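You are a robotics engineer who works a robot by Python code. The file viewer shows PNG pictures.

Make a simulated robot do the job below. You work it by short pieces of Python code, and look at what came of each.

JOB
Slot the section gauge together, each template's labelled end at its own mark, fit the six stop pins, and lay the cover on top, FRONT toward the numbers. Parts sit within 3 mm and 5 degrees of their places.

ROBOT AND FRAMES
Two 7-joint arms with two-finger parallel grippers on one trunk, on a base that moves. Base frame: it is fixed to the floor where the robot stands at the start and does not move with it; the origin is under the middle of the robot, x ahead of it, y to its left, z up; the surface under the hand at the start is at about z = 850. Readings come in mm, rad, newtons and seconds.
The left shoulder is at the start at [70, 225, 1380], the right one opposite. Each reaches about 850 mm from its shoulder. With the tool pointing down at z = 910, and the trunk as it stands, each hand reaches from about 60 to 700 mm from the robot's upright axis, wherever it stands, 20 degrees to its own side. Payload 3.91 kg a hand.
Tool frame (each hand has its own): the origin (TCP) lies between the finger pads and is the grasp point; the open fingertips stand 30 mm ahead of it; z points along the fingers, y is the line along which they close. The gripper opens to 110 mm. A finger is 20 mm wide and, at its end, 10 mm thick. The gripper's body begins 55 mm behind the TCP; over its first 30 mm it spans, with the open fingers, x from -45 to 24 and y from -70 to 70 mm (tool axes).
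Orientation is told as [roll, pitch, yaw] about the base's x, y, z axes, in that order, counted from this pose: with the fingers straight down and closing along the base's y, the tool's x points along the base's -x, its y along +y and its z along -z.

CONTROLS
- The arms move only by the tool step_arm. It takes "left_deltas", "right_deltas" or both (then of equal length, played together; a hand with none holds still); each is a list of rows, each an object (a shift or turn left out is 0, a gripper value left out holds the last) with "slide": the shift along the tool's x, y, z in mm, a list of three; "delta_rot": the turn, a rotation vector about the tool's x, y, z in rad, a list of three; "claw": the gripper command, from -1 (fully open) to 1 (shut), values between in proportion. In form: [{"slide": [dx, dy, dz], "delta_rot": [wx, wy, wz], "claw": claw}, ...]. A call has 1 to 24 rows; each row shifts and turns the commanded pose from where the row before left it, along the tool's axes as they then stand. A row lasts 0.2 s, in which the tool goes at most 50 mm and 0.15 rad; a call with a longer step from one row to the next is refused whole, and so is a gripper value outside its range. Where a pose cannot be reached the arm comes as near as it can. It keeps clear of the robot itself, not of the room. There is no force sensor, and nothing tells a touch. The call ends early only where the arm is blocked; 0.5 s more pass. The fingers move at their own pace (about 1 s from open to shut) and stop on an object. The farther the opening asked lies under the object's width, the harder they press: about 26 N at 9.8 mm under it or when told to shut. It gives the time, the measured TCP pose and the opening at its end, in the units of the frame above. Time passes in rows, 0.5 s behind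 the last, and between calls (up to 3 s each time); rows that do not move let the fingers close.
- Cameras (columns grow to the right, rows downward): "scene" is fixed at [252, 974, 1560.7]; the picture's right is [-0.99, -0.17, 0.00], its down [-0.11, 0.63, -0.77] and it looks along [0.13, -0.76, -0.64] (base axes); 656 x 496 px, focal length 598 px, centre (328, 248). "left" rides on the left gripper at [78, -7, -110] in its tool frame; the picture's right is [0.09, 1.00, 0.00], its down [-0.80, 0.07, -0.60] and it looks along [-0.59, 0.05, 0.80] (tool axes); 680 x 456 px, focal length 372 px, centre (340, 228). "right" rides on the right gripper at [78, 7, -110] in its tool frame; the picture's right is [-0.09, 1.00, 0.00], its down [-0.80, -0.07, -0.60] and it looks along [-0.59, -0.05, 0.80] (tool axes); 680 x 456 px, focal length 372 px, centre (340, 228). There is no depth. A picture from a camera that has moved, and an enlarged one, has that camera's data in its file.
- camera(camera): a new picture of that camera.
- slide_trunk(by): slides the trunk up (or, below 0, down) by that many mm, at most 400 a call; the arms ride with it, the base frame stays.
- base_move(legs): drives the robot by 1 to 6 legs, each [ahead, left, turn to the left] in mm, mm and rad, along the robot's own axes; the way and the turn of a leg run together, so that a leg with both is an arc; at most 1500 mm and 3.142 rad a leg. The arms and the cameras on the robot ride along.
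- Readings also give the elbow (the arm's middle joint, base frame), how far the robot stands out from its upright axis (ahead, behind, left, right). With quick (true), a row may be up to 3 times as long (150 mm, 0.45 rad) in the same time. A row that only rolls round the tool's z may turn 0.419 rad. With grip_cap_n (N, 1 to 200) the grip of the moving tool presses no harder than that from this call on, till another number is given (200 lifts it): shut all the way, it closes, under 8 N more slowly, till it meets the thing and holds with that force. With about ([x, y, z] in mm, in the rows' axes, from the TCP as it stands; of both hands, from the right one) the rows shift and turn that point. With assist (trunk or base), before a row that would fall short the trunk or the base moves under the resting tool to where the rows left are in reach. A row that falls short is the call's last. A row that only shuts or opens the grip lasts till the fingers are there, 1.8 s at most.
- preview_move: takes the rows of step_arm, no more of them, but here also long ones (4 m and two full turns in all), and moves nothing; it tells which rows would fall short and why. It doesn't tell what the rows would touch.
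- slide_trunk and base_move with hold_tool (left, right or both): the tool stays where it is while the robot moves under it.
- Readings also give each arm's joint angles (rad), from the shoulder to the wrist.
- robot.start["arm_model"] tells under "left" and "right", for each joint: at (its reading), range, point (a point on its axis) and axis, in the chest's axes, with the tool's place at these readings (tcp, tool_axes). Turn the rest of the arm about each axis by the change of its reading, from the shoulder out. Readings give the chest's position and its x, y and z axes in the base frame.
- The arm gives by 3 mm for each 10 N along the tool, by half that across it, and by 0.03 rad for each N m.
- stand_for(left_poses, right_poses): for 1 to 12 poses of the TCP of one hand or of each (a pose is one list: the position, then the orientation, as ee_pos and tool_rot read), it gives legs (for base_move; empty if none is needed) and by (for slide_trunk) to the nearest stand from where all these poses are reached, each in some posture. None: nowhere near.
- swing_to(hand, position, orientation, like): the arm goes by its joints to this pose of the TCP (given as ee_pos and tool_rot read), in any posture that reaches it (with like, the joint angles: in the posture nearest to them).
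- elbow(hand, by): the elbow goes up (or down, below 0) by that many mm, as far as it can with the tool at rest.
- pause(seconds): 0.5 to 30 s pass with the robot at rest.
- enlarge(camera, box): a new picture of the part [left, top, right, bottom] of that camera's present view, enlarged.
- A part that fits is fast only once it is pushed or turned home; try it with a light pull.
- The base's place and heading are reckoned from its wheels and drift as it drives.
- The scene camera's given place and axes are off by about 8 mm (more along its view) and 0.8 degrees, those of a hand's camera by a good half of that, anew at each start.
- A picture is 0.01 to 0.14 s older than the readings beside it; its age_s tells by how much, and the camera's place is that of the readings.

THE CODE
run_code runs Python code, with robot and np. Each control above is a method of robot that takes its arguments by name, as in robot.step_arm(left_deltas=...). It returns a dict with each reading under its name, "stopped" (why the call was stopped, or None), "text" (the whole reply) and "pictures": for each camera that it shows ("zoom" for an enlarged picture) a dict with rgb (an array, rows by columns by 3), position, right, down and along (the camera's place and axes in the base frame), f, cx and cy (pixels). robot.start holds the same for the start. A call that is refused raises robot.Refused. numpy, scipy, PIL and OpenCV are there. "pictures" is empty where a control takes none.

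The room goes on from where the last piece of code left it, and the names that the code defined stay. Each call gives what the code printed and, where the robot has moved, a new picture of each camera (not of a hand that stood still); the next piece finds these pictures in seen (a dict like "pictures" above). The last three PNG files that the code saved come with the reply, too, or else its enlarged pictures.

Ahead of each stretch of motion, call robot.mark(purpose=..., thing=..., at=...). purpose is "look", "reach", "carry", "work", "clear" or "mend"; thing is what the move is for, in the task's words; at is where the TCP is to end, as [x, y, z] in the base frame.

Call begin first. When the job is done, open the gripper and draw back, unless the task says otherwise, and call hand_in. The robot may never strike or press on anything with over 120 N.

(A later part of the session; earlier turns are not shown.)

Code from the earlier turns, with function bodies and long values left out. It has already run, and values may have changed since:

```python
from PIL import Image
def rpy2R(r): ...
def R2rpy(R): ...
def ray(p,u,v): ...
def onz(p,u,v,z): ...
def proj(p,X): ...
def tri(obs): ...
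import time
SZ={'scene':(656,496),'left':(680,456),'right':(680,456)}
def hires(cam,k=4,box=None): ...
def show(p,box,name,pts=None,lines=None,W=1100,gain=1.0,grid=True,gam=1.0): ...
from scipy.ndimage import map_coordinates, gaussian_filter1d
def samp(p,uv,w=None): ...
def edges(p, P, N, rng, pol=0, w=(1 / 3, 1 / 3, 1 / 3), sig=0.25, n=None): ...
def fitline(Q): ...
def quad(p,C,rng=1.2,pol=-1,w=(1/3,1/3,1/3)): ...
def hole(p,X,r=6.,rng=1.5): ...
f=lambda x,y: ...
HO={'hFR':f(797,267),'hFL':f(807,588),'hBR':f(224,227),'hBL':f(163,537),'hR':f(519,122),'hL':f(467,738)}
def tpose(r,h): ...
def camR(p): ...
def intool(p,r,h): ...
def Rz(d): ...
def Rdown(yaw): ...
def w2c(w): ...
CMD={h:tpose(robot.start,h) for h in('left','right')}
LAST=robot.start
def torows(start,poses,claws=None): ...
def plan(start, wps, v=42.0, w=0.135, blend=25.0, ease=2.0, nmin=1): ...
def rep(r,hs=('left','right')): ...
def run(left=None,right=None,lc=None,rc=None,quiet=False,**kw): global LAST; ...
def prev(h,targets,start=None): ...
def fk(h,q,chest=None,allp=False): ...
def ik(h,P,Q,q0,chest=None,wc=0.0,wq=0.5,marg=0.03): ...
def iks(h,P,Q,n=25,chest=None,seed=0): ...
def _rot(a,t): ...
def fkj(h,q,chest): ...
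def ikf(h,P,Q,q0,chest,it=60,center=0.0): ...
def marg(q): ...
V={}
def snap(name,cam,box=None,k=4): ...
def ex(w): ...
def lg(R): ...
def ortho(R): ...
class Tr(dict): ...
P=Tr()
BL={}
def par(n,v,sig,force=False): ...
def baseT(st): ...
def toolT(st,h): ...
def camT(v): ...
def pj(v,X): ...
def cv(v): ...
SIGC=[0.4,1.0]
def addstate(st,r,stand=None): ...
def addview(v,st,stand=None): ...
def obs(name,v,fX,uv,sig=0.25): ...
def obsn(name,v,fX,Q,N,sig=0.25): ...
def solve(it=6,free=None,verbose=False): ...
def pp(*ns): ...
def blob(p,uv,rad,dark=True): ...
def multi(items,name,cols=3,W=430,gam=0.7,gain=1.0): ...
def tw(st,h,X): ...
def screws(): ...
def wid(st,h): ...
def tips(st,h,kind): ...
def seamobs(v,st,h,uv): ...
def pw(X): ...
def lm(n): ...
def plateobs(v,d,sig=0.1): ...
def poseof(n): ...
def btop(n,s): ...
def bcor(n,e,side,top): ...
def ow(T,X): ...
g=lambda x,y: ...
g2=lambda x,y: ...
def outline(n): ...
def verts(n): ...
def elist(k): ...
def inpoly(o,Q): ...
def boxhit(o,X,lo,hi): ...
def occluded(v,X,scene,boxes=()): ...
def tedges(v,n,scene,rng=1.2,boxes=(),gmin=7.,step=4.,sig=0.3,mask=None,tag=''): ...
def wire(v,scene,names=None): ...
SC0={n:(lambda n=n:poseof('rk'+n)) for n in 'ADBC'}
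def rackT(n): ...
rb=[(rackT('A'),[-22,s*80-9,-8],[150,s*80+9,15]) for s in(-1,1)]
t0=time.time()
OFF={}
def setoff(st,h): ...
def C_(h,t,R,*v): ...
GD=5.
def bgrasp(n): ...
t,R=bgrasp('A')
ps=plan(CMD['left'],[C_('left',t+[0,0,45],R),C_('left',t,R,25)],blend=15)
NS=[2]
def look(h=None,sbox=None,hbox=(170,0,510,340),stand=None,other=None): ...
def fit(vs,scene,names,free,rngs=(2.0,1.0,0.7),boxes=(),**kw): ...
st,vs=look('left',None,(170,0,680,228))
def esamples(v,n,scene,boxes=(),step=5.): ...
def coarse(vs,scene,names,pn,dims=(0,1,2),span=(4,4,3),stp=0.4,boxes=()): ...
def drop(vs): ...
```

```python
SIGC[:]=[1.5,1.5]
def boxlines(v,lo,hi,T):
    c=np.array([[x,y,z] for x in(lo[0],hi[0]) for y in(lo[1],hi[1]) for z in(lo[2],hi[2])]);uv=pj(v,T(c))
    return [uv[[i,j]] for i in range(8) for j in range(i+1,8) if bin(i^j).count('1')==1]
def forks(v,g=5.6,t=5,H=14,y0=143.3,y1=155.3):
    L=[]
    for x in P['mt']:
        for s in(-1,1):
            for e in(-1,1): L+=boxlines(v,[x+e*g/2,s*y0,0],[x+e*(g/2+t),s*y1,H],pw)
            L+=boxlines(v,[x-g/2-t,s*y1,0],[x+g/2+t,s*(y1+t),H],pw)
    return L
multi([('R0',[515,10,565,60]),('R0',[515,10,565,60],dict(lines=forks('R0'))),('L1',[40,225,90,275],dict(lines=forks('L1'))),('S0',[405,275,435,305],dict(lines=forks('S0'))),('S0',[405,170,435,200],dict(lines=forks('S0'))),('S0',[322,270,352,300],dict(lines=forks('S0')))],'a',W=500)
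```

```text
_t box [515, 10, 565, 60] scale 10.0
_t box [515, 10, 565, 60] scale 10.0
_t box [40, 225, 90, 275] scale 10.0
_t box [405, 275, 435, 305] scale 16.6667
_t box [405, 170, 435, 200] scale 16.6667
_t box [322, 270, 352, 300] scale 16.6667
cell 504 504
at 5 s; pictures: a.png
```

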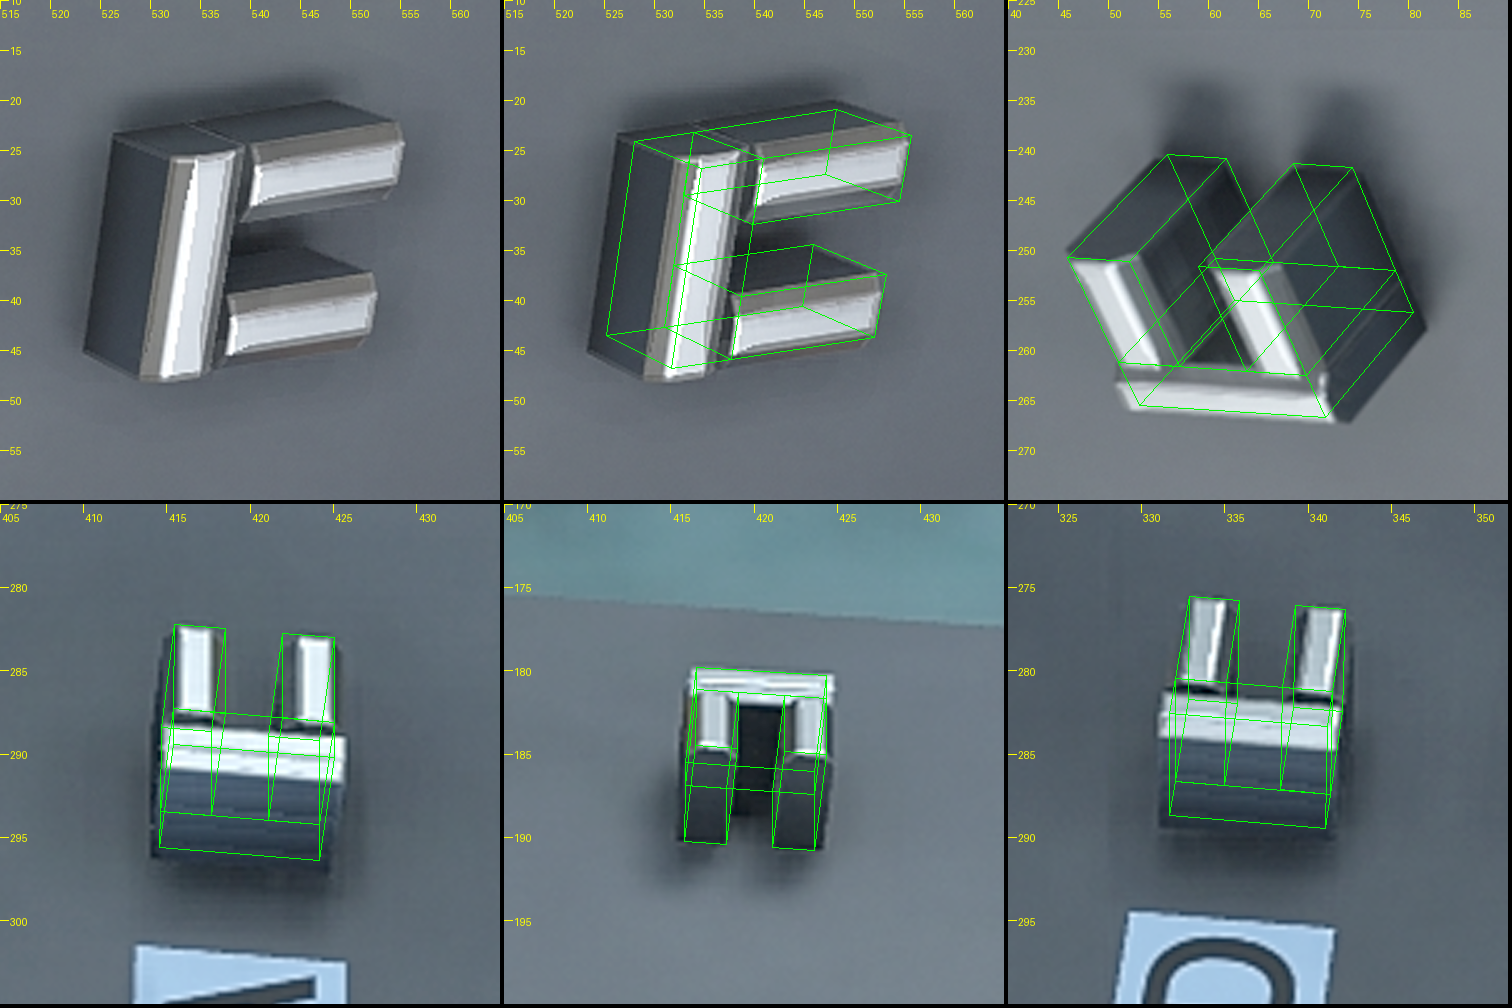

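```python
setoff(st,'left')
t,R=bgrasp('A')
def hold(h,n,st_t,st_R,T):
    # in-hand pose of part n, from tool pose and part pose
    IH[n]=(st_R.T@(T[0]-st_t),st_R.T@T[1]);par('ih'+n,np.zeros(6),[0.8,0.3,0.6,3,6,3],force=True)
IH={}
def ihT(n):
    d=P['ih'+n];return IH[n][0]+d[:3],ex(d[3:]*1e-3)@IH[n][1]
def heldT(n,st,h):
    t,R=toolT(st,h);a,A=ihT(n);return t+R@a,R@A
def toolfor(n,T):
    a,A=ihT(n);R=T[1]@A.T;return T[0]-R@a,R
def bseat(n,dz=0.):
    return pw([P['mt']['ABCD'.index(n)],0,dz])[0],ex([0,0,P['plate'][3]*1e-3])
c=C_('left',t,R)
r=run(left=[c[:2]],quiet=True)
r=run(left=[c[:2]],lc=1.0)
hold('left','A',t,R,poseof('rkA'))
th,Rh=toolfor('A',bseat('A',19.))
robot.mark(purpose='carry',thing='template A',at=[float(x) for x in toolfor('A',bseat('A'))[0]])
ps=plan(CMD['left'],[C_('left',t+[0,0,58],R,25),C_('left',th+[0,0,25],Rh),C_('left',th,Rh,15)],blend=22)
print(len(ps))
if 2.5<r['left_width']<7:
    r=run(left=ps)
    st,vs=look('left',(328,124,492,372),(0,0,680,340))
    SC={n:rackT(n) for n in 'DBC'};SC['A']=lambda st=st:heldT('A',st,'left')
    multi([(vs[0],[0,0,680,340],dict(lines=wire(vs[0],SC,'A')+forks(vs[0]))),(vs[1],[370,124,470,320],dict(lines=wire(vs[1],SC,'A')))],'a',cols=2,W=900)
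```

```text
off left [-0.84 -0.36  0.76] [0.1 0.  2.1]
left pos [530.  114.1 922.6] err [-1.1  -0.38  0.87] roterr(mrad) [1.1 0.1 1.5] w 5.1 q [1.508, 0.262, -2.194, 1.237, -0.941, 0.134, 1.093]
t 6.8 stopped None base [0.1, 0.9, 0.001] chest [6.4, -1.3, 1382.3]
13
left pos [236.6  98.  955. ] err [-2.35 -1.01  0.37] roterr(mrad) [-1.7  5.1  1.9] w 5.1 q [1.506, 0.407, -2.229, 2.243, -1.037, -0.45, 1.782]
t 9.7 stopped None base [0.1, 0.9, 0.001] chest [4.8, -0.8, 1382.8]
_t box [0, 0, 680, 340] scale 1.3235
_t box [370, 124, 470, 320] scale 4.5918
cell 904 903
at 10 s; pictures: scene, left, a.png
```

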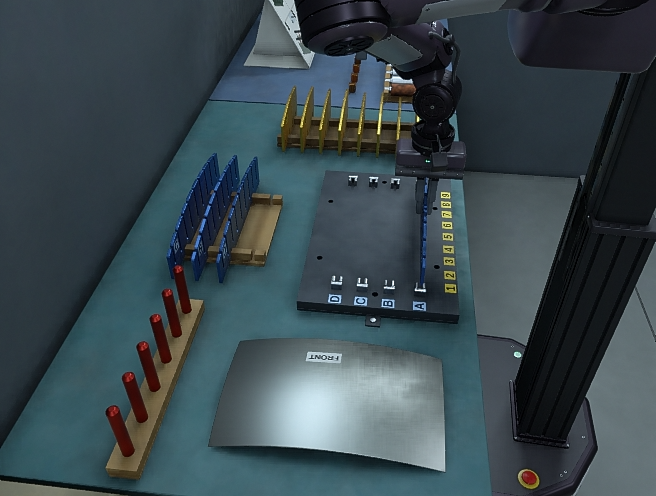

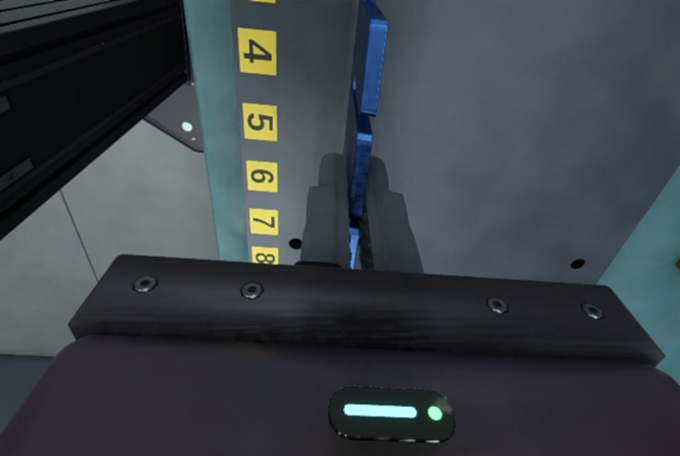

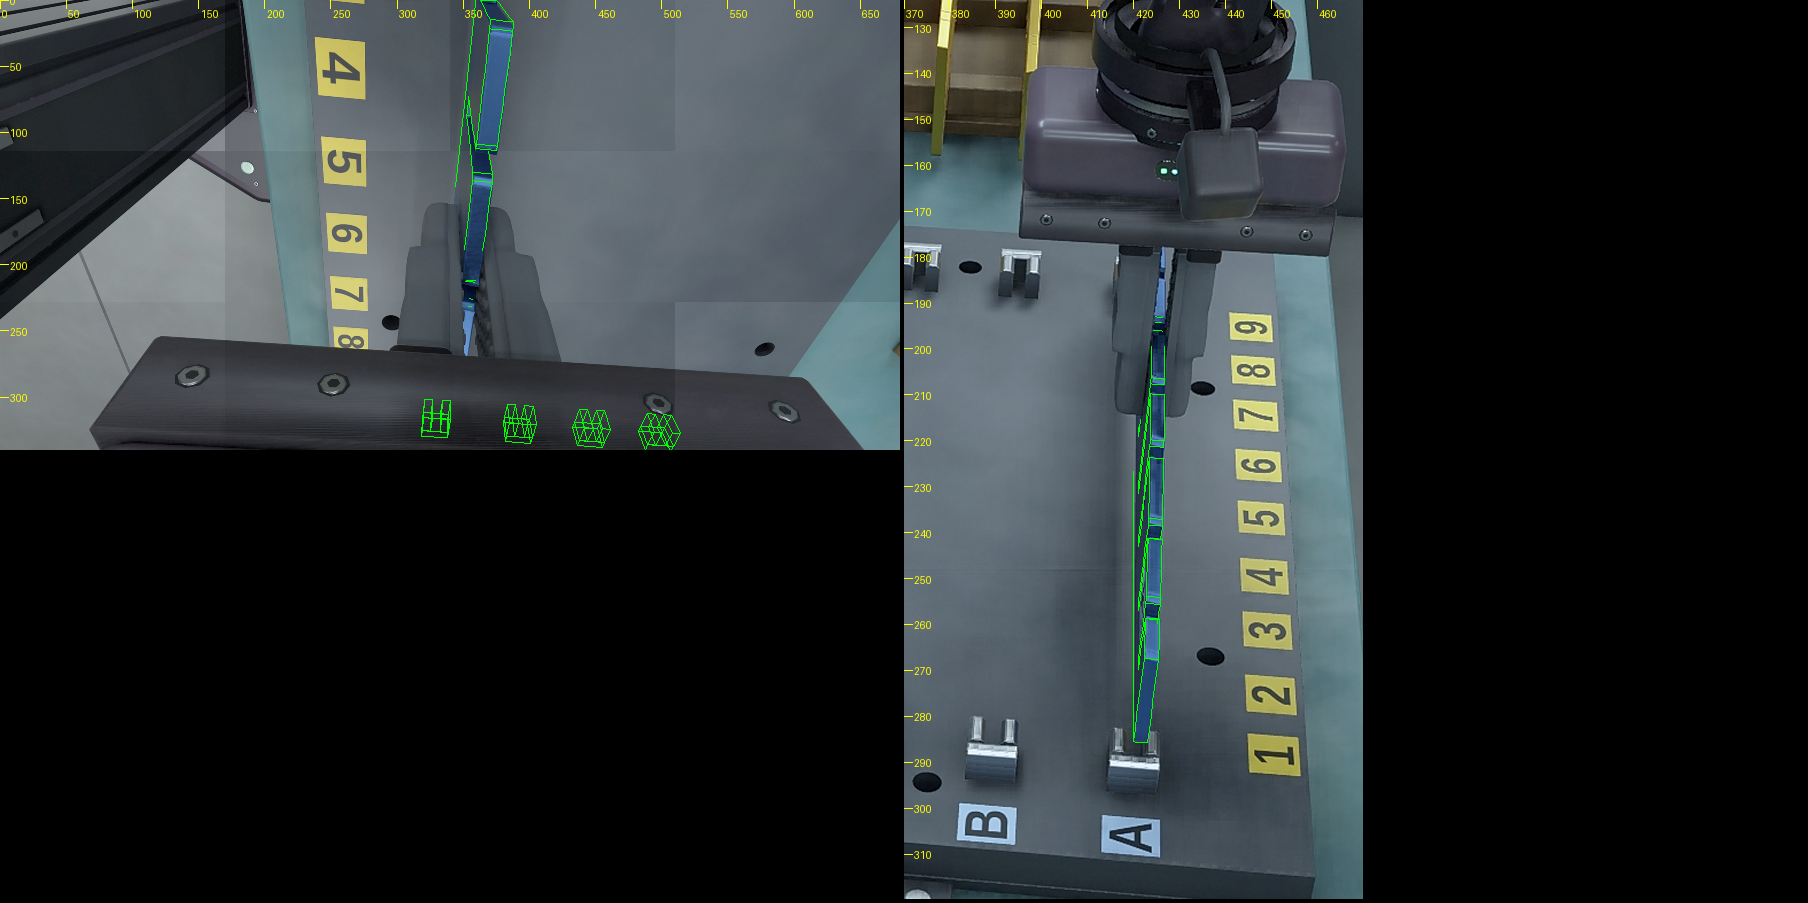

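```python
def autoplate(v,scene,rng=3.0,boxes=(),skip=(),verbose=True):
    p=cv(v);d={};Wp,Hp=SZ[p['cam']]
    for n in ['m%d'%i for i in range(1,10)]+['m'+c for c in 'ABCD']+list(HO):
        if n in skip: continue
        c=np.array(lm(n),float);hs=np.array([6.5,6.5,0]) if n[0]=='h' else np.array([10.,9,0]) if n[1].isdigit() else np.array([10.,9,0])
        if n[0]=='m' and not n[1].isdigit(): hs=np.array([10.,9,0])
        if n[0]=='m' and n[1].isdigit(): hs=np.array([9.,10,0])
        C=pw(c+np.array([[1,1,0],[1,-1,0],[-1,-1,0],[-1,1,0]])*hs);Cb=pw(c+np.array([[1,1,0],[1,-1,0],[-1,-1,0],[-1,1,0],[0,0,0],[1,0,0],[-1,0,0],[0,1,0],[0,-1,0]])*(hs+[.5,.5,0]))
        if ((Cb-p['position'])@p['along']).min()<20: continue
        uv=pj(v,Cb)
        if uv.min()<2 or uv[:,0].max()>Wp-2 or uv[:,1].max()>Hp-2 or occluded(v,Cb,scene,boxes).any(): continue
        try:
            if n[0]=='m':
                cc,Cq,e=quad(p,pj(v,C),rng,-1,(0.4,0.6,0))
                Wq=np.array([onz(p,a,b,C[0,2]) for a,b in Cq]);sd=np.sort(np.linalg.norm(Wq-np.roll(Wq,1,0),axis=1))
                if e<0.15 and np.abs(sd-[18,18,20,20]).max()<0.8: d[n]=cc
            else:
                cc,X,r_,e=hole(p,pw(c)[0],5.05,rng)
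                if e<0.1 and abs(r_-5.07)<0.25: d[n]=cc
        except Exception as ex_: pass
    if d: plateobs(v,d,0.08 if v[0]=='S' else 0.15)
    if verbose: print(v,'plate marks',list(d), (np.array(list(d.values()))-pj(v,pw([lm(n) for n in d]))).mean(0) if d else '')
    return d
def autoscr(v,h,rng=2.0):
    st=V[v]['st'];p=V[v];k=p['k'];uv=pj(v,tw(st,h,screws()));t,R=toolT(st,h);c,_=camT(v)
    if (c-t)@R[:,0]<0.4*np.linalg.norm(c-t): return
    out=[];idx=[]
    th=np.linspace(0,2*np.pi,24,endpoint=False);ring=np.c_[0*th,np.cos(th),np.sin(th)]
    gs=np.stack(np.meshgrid(np.arange(-rng,rng,.06),np.arange(-rng,rng,.06)),-1).reshape(-1,2);tot=0;sc=[]
    for i in range(4):
        s_=0
        for rad,wt in((0.3,-1),(1.45,2),(2.15,-1)):
            rr=pj(v,tw(st,h,screws()[i]+ring*rad+[-0.3*(rad>2),0,0]));s_=s_+wt*samp(p,gs[:,None]+rr[None],(1/3,1/3,1/3)).mean(1)
        sc.append(s_)
    b=gs[np.sum(sc,0).argmax()]
    for i in range(4):
        m=np.linalg.norm(gs-b,axis=1)<0.4;j=np.where(m,sc[i],-1e9).argmax()
        if sc[i][j]>20: out.append(uv[i]+gs[j]);idx.append(i)
    print(v,'screws',idx,b,[round(float(s.max())) for s in sc])
    if len(idx)>=2: obs('scr'+h,v,lambda:tw(st,h,screws()[idx]),out,0.1)
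fr=['d_'+st+'left']
autoplate(vs[0],SC,5.0);autoscr(vs[1],'left');solve(4,free=fr)
autoplate(vs[0],SC,2.0);solve(4,free=fr)
coarse(vs,SC,'A','ihA',span=(2,1.2,2),stp=0.2)
fit(vs,SC,'A',fr+['ihA'])
solve(4)
for k in BL:
    if k.split('@')[-1] in vs: r_=BL[k][0]();print(k,len(r_),'%.2f'%np.median(np.abs(r_)),end='; ')
print()
def rel(T,T0): return (T0[1].T@(T[0]-T0[0])).round(2),(lg(T0[1].T@T[1])*1e3).round(1)
pp('ihA','d_'+st+'left','m_left','cs','plate','bsh');print('A rel seat',rel(SC['A'](),bseat('A')));setoff(st,'left')
multi([(vs[0],[220,0,520,300],dict(lines=wire(vs[0],SC,'A'))),(vs[1],[395,230,455,305],dict(lines=wire(vs[1],SC,'A')))],'a',cols=2,W=700)
```

```text
L3 plate marks ['m4', 'm5', 'm6', 'm7', 'hBR'] [0.76 1.67]
S3 screws [0, 1, 2, 3] [ 0.22 -0.08] [90, 92, 95, 91]
L3 plate marks ['m4', 'm5', 'm6', 'm7', 'hBR'] [0.06 0.03]
coarse ihA [-1.  -0.   0.2] score 0.65 mean 0.48
eA@L3 97 0.17; eA@S3 208 0.27; 
plate@L3 10 0.22; scrleft@S3 8 0.72; eA@L3 97 0.25; eA@S3 208 0.26; 
ihA [-0.52 -0.21 -0.09  2.2  -1.11  0.85] +- [0.42 0.07 0.44 0.84 2.01 0.88]
d_s3left [-0.29  0.9   0.43  2.29  0.2  -0.44] +- [0.62 0.52 0.5  1.01 0.67 0.94]
m_left [ 0.77 -6.18 -5.73 -6.72 -1.88 -5.87] +- [0.46 0.08 0.52 0.42 0.97 0.55]
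cs [ 5.63 -3.76 -0.63  3.42  1.19  5.87] +- [1.08 1.9  1.49 0.6  0.54 0.99]
plate [309.98 102.22 870.08  53.57] +- [0.54 0.53 0.67 1.03]
bsh [310.55   4.92   5.63  19.73   1.5 ] +- [0.65 0.02 0.02 0.09 0.02]
A rel seat (array([-2.12,  0.16, 19.3 ]), array([-0.3,  7.4, -3.1]))
off left [-2.64 -0.12  0.8 ] [0.6 5.3 1.5]
_t box [220, 0, 520, 300] scale 2.3333
_t box [395, 230, 455, 305] scale 9.3333
cell 704 704
at 10 s; pictures: a.png
```

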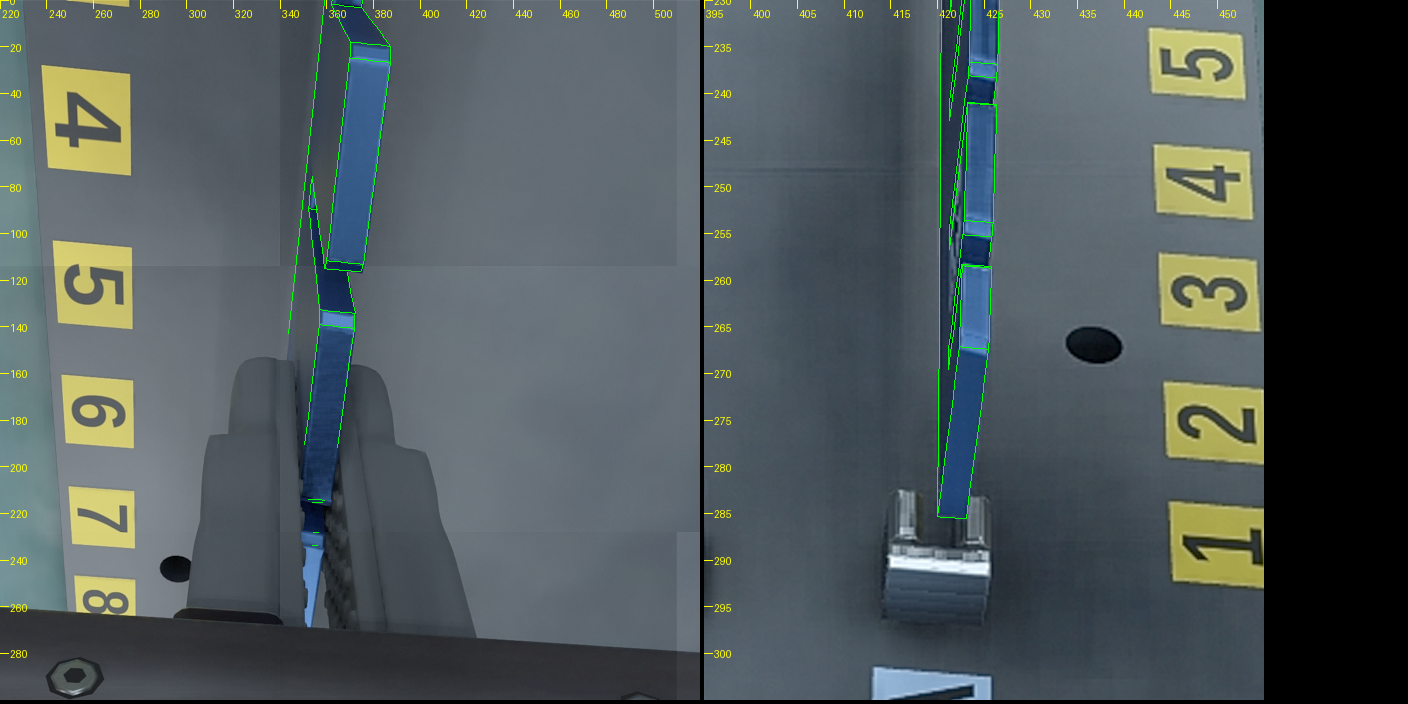

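```python
th,Rh=toolfor('A',bseat('A',15.5))
r=run(left=[C_('left',th,Rh)])
def checkheld(n,h,others,seat,sbox,hbox=(170,0,680,340),stand=None,ihfree=False):
    st,vs=look(h,sbox,hbox,stand)
    S_=dict(others);S_[n]=lambda st=st:heldT(n,st,h);fr=['d_'+st+h]
    autoplate(vs[0],S_,5.0,verbose=False);
    if sbox is not None: autoscr(vs[1],h)
    solve(4,free=fr);autoplate(vs[0],S_,2.0);solve(4,free=fr)
    if ihfree: coarse(vs,S_,n,'ih'+n,span=(2,1.2,2),stp=0.2)
    fit(vs,S_,n,fr+(['ih'+n] if ihfree else []))
    print(n,'rel seat',rel(S_[n](),seat),'ih',P['ih'+n]);setoff(st,h)
    return st,vs,S_
st,vs,SC=checkheld('A','left',{n:rackT(n) for n in 'DBC'},bseat('A'),(328,124,492,372))
```

```text
left pos [238.4  98.2 951.4] err [-2.19 -0.73  0.57] roterr(mrad) [ 4.1  3.8 -1.2] w 5.1 q [1.497, 0.398, -2.232, 2.231, -1.035, -0.461, 1.78]
t 10.3 stopped None base [0.1, 0.9, 0.001] chest [4.9, -0.9, 1382.8]
S4 screws [0, 1, 2, 3] [ 0.4 -0.2] [96, 87, 86, 98]
L4 plate marks ['m4', 'm5', 'm6', 'm7', 'hBR'] [0.02 0.01]
eA@L4 95 0.25; eA@S4 215 0.36; 
A rel seat (array([-0.13, -0.61, 15.81]), array([ 0.9, -0.5, -3.4])) ih [-0.52 -0.21 -0.09  2.2  -1.11  0.85]
off left [-2.77 -0.8   1.12] [ 1.6  4.8 -2. ]
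at 10 s; pictures: scene, left, 122_zoom.png, 124_zoom.png, 125_zoom.png
```

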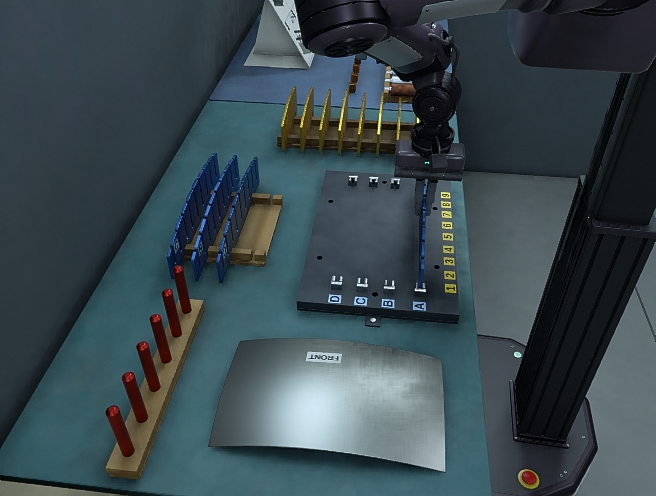

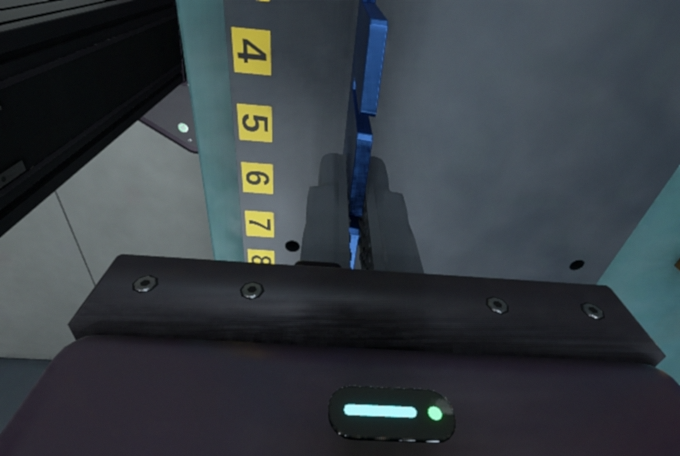

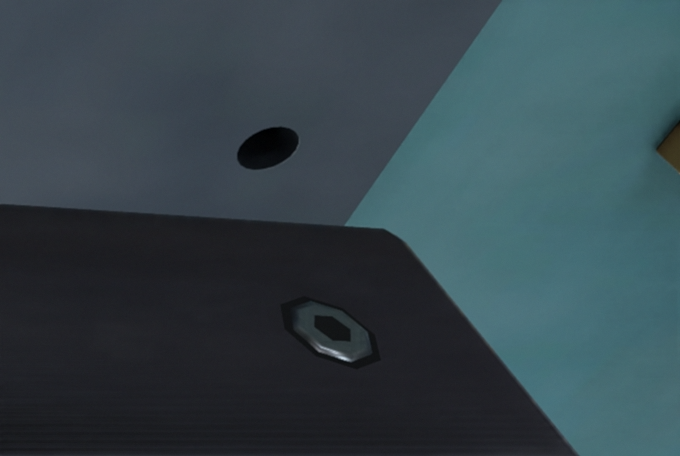

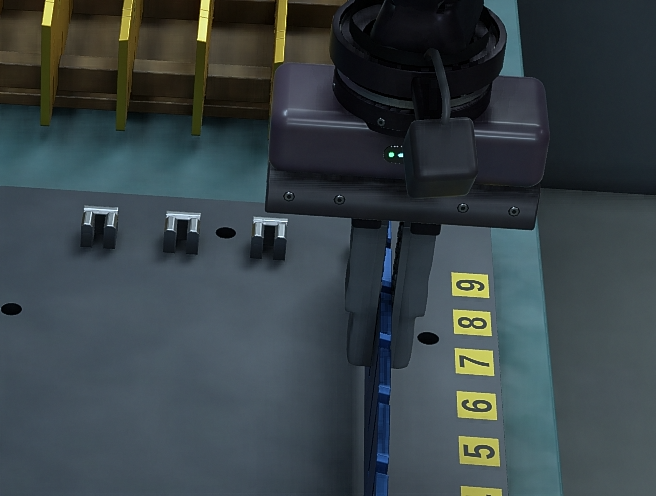

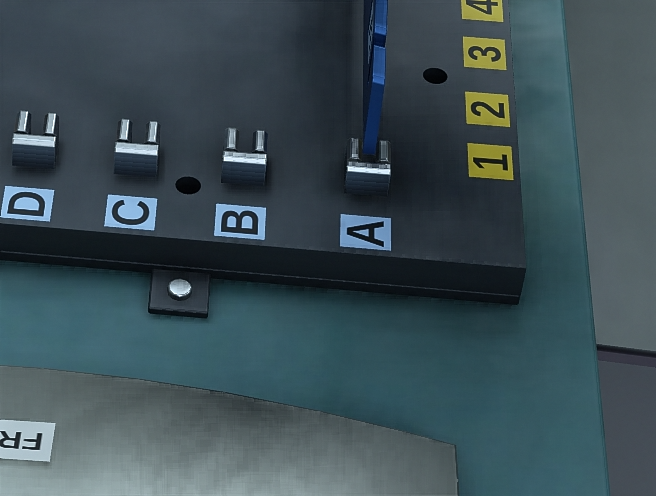

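```python
th,Rh=toolfor('A',bseat('A',-1.0))
t1,R1=toolfor('A',bseat('A',14.5))
ps=[C_('left',t1,R1)]+plan(C_('left',t1,R1),[C_('left',th,Rh,6)],ease=1)
r=run(left=ps)
oldoff=OFF['left']
st,vs,SC=checkheld('A','left',{n:rackT(n) for n in 'DBC'},bseat('A'),(328,124,492,372))
multi([(vs[1],[400,265,440,305],dict(lines=wire(vs[1],SC,'A'))),(vs[1],[400,265,440,305])],'a',W=400)
```

```text
left pos [239.4  98.4 935.7] err [-1.32 -1.21  1.68] roterr(mrad) [ 3.2  1.2 -4.6] w 5.1 q [1.461, 0.398, -2.253, 2.187, -1.0, -0.487, 1.735]
t 11.6 stopped None base [0.1, 0.9, 0.001] chest [4.4, 0.6, 1382.9]
S5 screws [0, 1, 2, 3] [0.76 0.1 ] [91, 86, 93, 93]
L5 plate marks ['m4', 'm5', 'm6'] [0.03 0.01]
eA@L5 89 0.38; eA@S5 185 0.41; 
A rel seat (array([ 0.12,  0.46, -0.29]), array([ 0.6, -1.8, -0.9])) ih [-0.52 -0.21 -0.09  2.2  -1.11  0.85]
off left [-2.79 -0.38  1.82] [ 2.3  3.  -2.8]
_t box [400, 265, 440, 305] scale 10.0
_t box [400, 265, 440, 305] scale 10.0
cell 404 404
at 12 s; pictures: scene, left, a.png
```

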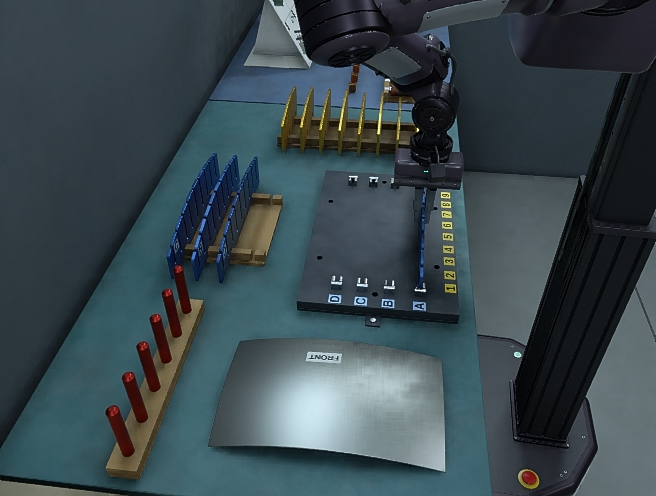

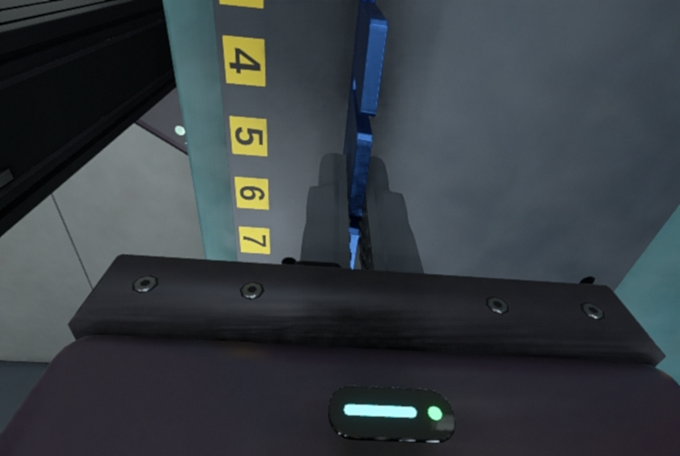

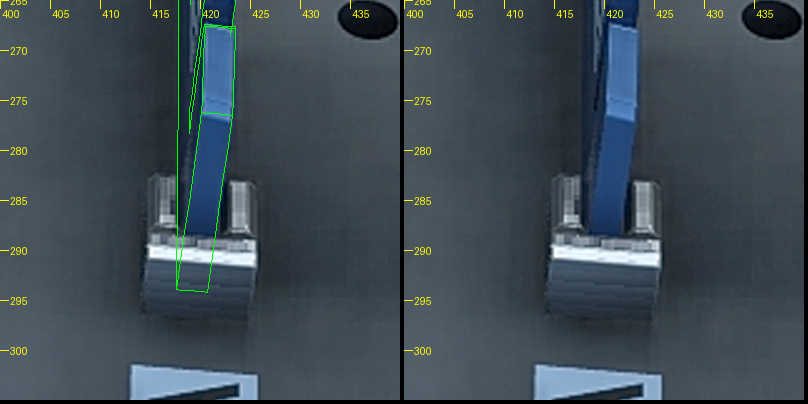

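```python
tB,RB=bgrasp('B');tC,RC=bgrasp('C')
prev('left',[(CMD['left'][0]+[0,0,60],RB),(tB+[0,0,60],RB),(tB,RB),(tB+[0,0,95],RB),(tC+[0,0,60],RB),(tC,RB),(tC+[0,0,95],RB)])
par('pl'+'A',np.zeros(6),[0.5,0.5,0.3,2,10,2])
def placedT(n):
    def f():
        t,R=bseat(n) if n in 'ABCD' else yseat(n);d=P['pl'+n];return t+R@d[:3],R@ex(d[3:]*1e-3)
    return f
Image.new('RGB',(8,8)).save('a.png')
```

```text
left left hand would fall short: row 6 (row 6: joint 3 at its end (1 is at the shoulder); short by 28.0 mm and 0.0 rad; another posture of the arm reaches the last pose; with assist the robot looks for a place from which the rows are in reach)
at 12 s; pictures: scene, a.png
```

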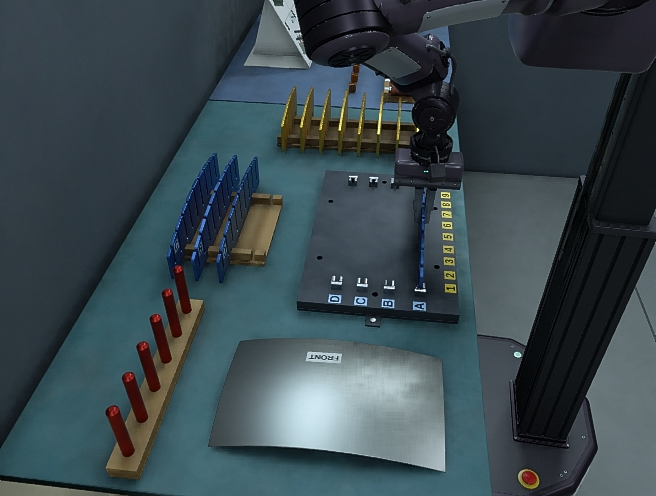

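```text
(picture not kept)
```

```python
def tiny(): Image.new('RGB',(8,8)).save('a.png')
def release(h,w=24):
    return run(**{h:[CMD[h]],h[0]+'c':w2c(w)},quiet=True)
robot.mark(purpose='clear',thing='template A',at=[float(x) for x in CMD['left'][0]+[0,0,55]])
release('left')
OFF['left']=(np.array([-0.5,-0.4,0.8]),ex([0,0,0.002]))
t,R=bgrasp('B')
robot.mark(purpose='reach',thing='template B',at=[float(x) for x in t])
p0=CMD['left'][0]
ps=plan(CMD['left'],[(p0+[0,0,62],CMD['left'][1],30),C_('left',t+[0,0,65],R),C_('left',t,R,25)],blend=22)
r=run(left=ps)
def checkrack(h,S_,names,target,hbox=(170,0,680,228),stand=None,boxes=()):
    st,vs=look(h,None,hbox,stand)
    coarse(vs,S_,names,'d_'+st+h,boxes=boxes)
    fit(vs,S_,names,['d_'+st+h],boxes=boxes)
    print('tool - target',toolT(st,h)[0]-target[0],(lg(toolT(st,h)[1]@target[1].T)*1e3).round(1));setoff(st,h)
    return st,vs
S_={n:rackT(n) for n in 'DBC'}
st,vs=checkrack('left',S_,'DBC',(t,R),boxes=rb)
show(V[vs[0]],[170,0,680,280],'a',lines=wire(vs[0],S_),gam=0.7,W=700)
```

```text
left pos [612.7 119.2 930.1] err [-2.13  0.07 -0.18] roterr(mrad) [ 4.1 -1.8  1.3] w 23.7 q [1.421, 0.047, -2.201, 0.684, -1.019, 0.363, 0.845]
t 17.0 stopped None base [0.1, 0.9, 0.001] chest [6.1, -1.5, 1380.1]
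coarse d_s6left [ 0.4 -0.   0.2] score 0.67 mean 0.30
eD@L6 127 0.45; eB@L6 182 0.33; eC@L6 160 0.23; 
tool - target [-1.42  0.83 -0.87] [ 3.1 -1.8 -2.4]
off left [-1.92  0.43 -0.07] [ 3.1 -1.8 -0.4]
a box [170, 0, 680, 280] scale 1.3725
at 17 s; pictures: scene, left, a.png
```

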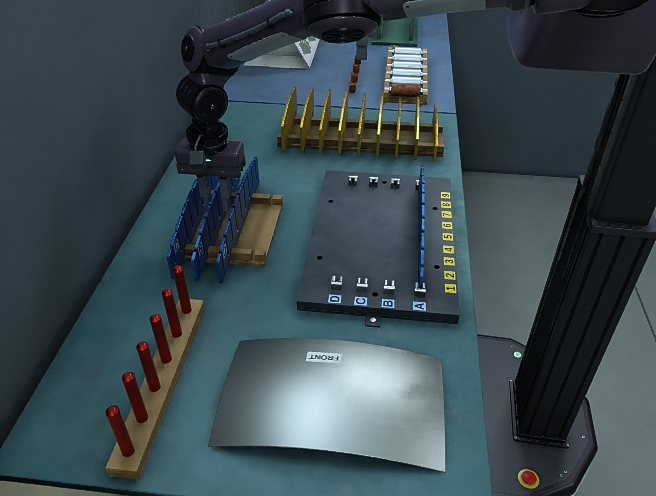

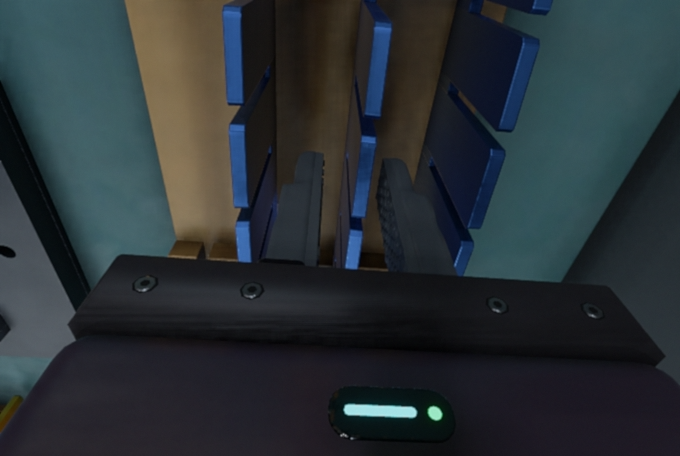

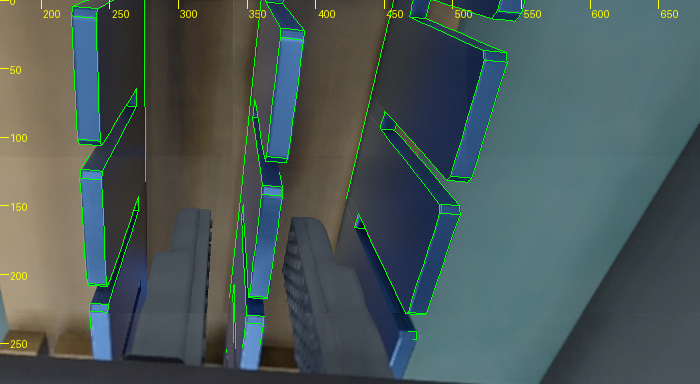

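```python
def grip(h,t,R,**kw):
    c=C_(h,t,R)[:2]
    return run(**{h:[c,c],h[0]+'c':[1.0,1.0]},**kw)
r=grip('left',t,R)
hold('left','B',t,R,poseof('rkB'))
if 2.5<r['left_width']<7:
    up=C_('left',t+[0,0,97],R,30);mid=C_('left',t+[-85,-4,97],R)
    OFF['left']=(np.array([-2.4,-0.3,0.9]),ex([0.001,0.004,0.001]))
    th,Rh=toolfor('B',bseat('B',18.))
    robot.mark(purpose='carry',thing='template B',at=[float(x) for x in toolfor('B',bseat('B'))[0]])
    ps=plan(CMD['left'],[up,mid,C_('left',th+[0,0,28],Rh),C_('left',th,Rh,15)],blend=22)
    r=run(left=ps)
    OT={'A':placedT('A'),'D':rackT('D'),'C':rackT('C')}
    st,vs,SC=checkheld('B','left',OT,bseat('B'),(328,124,492,372),(0,0,680,340),ihfree=True)
    multi([(vs[0],[100,0,600,300],dict(lines=wire(vs[0],SC,'AB'))),(vs[1],[370,230,440,305],dict(lines=wire(vs[1],SC,'AB')))],'a',cols=2,W=600)
```

```text
left pos [615.3 117.6 931. ] err [-0.95 -0.7  -0.15] roterr(mrad) [-2.2  2.9 -2.1] w 4.9 q [1.415, 0.033, -2.206, 0.653, -1.021, 0.389, 0.833]
t 17.8 stopped None base [0.1, 0.9, 0.001] chest [6.2, -1.7, 1380.1]
left pos [288.1  99.  964. ] err [-2.23 -2.34  1.97] roterr(mrad) [2.2 1.4 2.2] w 4.9 q [1.489, 0.51, -2.094, 2.157, -1.122, -0.368, 1.639]
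t 21.8 stopped None base [0.1, 0.9, 0.001] chest [5.8, -0.2, 1378.8]
S7 screws [0, 1, 2, 3] [0.34 0.28] [87, 81, 88, 90]
L7 plate marks ['m4', 'm5', 'm6', 'm7', 'hFR', 'hBR'] [0.02 0.01]
coarse ihB [ 0.2 -0.  -0. ] score 0.70 mean 0.56
eB@L7 97 0.26; eB@S7 226 0.40; 
B rel seat (array([-0.32, -1.18, 18.32]), array([ 2.1, -2. ,  1.7])) ih [ 0.52 -0.05 -0.15  0.19  3.67 -0.34]
off left [-2.75 -1.92  1.07] [-0.4  1.7  2.3]
_t box [100, 0, 600, 300] scale 1.2
_t box [370, 230, 440, 305] scale 8.0
cell 604 604
at 22 s; pictures: scene, left, a.png
```

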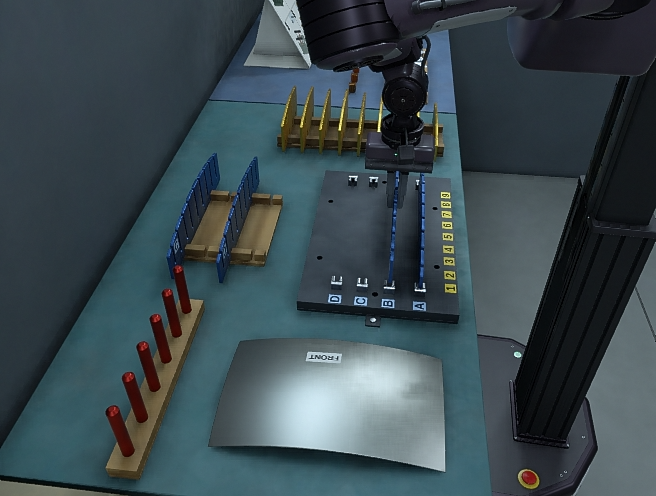

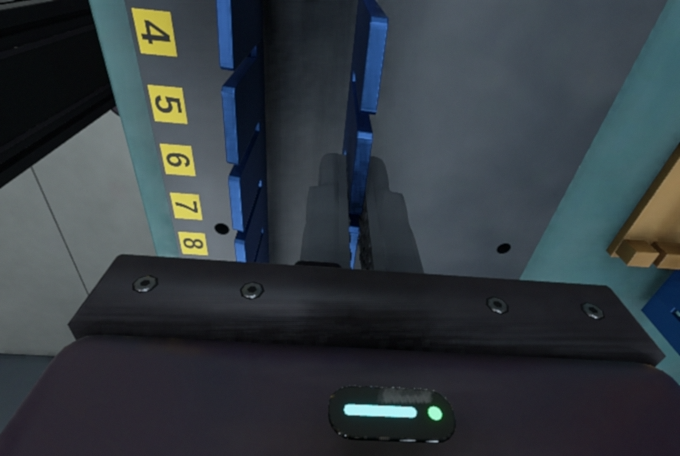

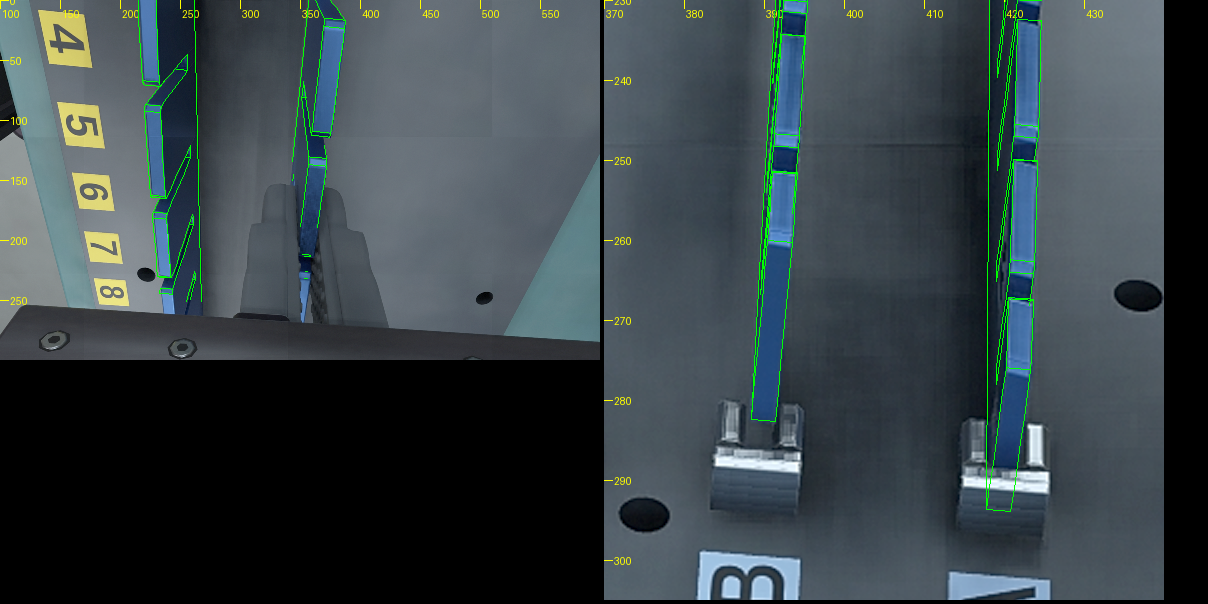

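```python
def bseat2(n,dz):
    t,R=bseat(n,dz);return t+R@[0,0.2,0],R
def lower(h,n,seatf,z1,z2,v=6):
    a=C_(h,*toolfor(n,seatf(n,z1)));b=C_(h,*toolfor(n,seatf(n,z2)),v)
    return run(**{h:[a]+plan(a,[b],ease=1)})
r=lower('left','B',bseat2,15.5,-1.0)
st,vs,SC=checkheld('B','left',OT,bseat('B'),(328,124,492,372),(0,0,680,228))
multi([(vs[1],[370,265,440,305])],'a',W=500)
```

```text
left pos [288.5 100.3 944.5] err [-2.22 -2.6   1.79] roterr(mrad) [ 1.5 -0.6  3.9] w 4.9 q [1.449, 0.511, -2.117, 2.114, -1.08, -0.398, 1.587]
t 23.1 stopped None base [0.1, 0.9, 0.001] chest [4.4, 0.3, 1378.1]
S8 screws [0, 1, 2, 3] [ 0.34 -0.02] [97, 80, 86, 87]
L8 plate marks ['m4', 'm5', 'm6', 'm7'] [ 0.06 -0.04]
eB@L8 91 0.25; eB@S8 225 0.52; 
B rel seat (array([-0.17, -0.11, -0.47]), array([ 1.5,  0.7, -0.7])) ih [ 0.52 -0.05 -0.15  0.19  3.67 -0.34]
off left [-2.85 -2.35  1.6 ] [1.1 2.5 1.6]
_t box [370, 265, 440, 305] scale 7.1429
cell 504 289
at 23 s; pictures: scene, left, a.png
```

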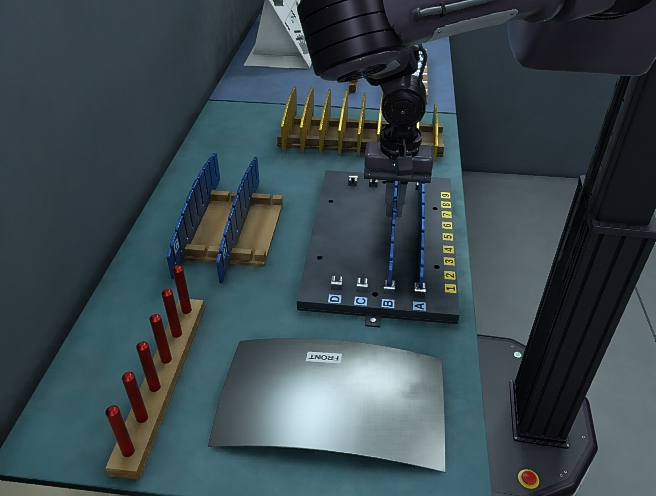

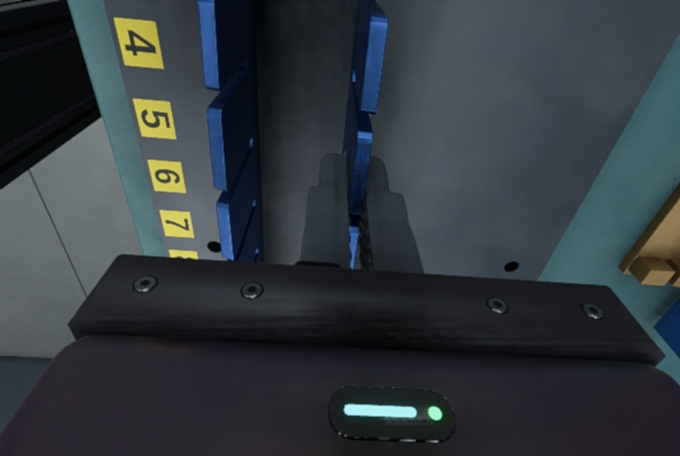

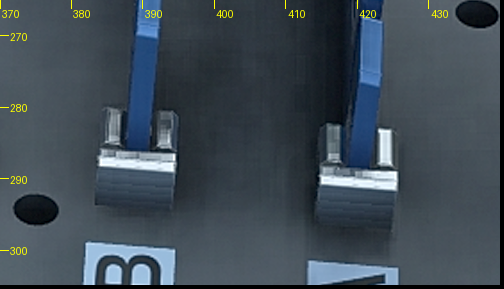

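```python
par('plB',np.zeros(6),[0.5,0.5,0.3,2,10,2])
robot.mark(purpose='clear',thing='template B',at=[float(x) for x in CMD['left'][0]+[0,0,55]])
release('left')
OFF['left']=(np.array([-1.8,0,0.]),ex([0,0,0.001]))
t,R=bgrasp('C')
robot.mark(purpose='reach',thing='template C',at=[float(x) for x in t])
p0=CMD['left'][0]
ps=plan(CMD['left'],[(p0+[0,0,62],CMD['left'][1],30),C_('left',t+[0,0,90],R)],blend=22)
r=run(left=ps)
def trunk(by,**kw):
    global LAST
    r=robot.slide_trunk(by=by,**kw);LAST=r
    for h in CMD:
        if kw.get('hold_tool') not in(h,'both'): CMD[h]=(CMD[h][0]+[0,0,by],CMD[h][1])
    rep(r);print(r['trunk travel left (down, up)']);return r
e=np.array(r['left_ee_pos'])-(t+[0,0,90])
if np.abs(e).max()<5:
    r=trunk(-90)
    S_={n:rackT(n) for n in 'DC'}
    st,vs=checkrack('left',S_,'DC',(t,R),hbox=(0,0,510,228),boxes=rb)
    show(V[vs[0]],[0,0,510,280],'a',lines=wire(vs[0],S_),gam=0.7,W=700)
```

```text
left pos [ 659.   120.2 1022.8] err [ 0.81 -0.8  -0.66] roterr(mrad) [-1.2  3.9 -0.7] w 23.9 q [1.506, -0.12, -2.34, 0.358, -1.173, 0.674, 0.696]
t 27.3 stopped None base [0.1, 0.9, 0.001] chest [5.7, -1.4, 1380.7]
left pos [658.6 120.2 934. ] err [ 0.41 -0.8   0.54] roterr(mrad) [ 0.9  2.  -0.7] w 23.9 q [1.513, -0.115, -2.342, 0.375, -1.164, 0.672, 0.71]
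right pos [ 386.3 -218.  1028.9] err [-0.7 -1.2  1.8] roterr(mrad) [ 2.  0. -0.] w 110.1 q [-0.733, 2.426, 0.571, 2.234, -0.923, 0.258, 2.864]
t 29.0 stopped None base [0.1, 0.9, 0.001] chest [4.9, -1.1, 1291.1]
[-785.0, 155.0]
coarse d_s9left [-0.4 -0.  -0.6] score 0.67 mean 0.34
eD@L9 181 0.42; eC@L9 168 0.34; 
tool - target [ 2.17 -0.88  0.39] [-3.1  2.5 -2.5]
off left [ 0.37 -0.88  0.39] [-3.1  2.5 -1.5]
a box [0, 0, 510, 280] scale 1.3725
at 29 s; pictures: scene, right, left, a.png
```

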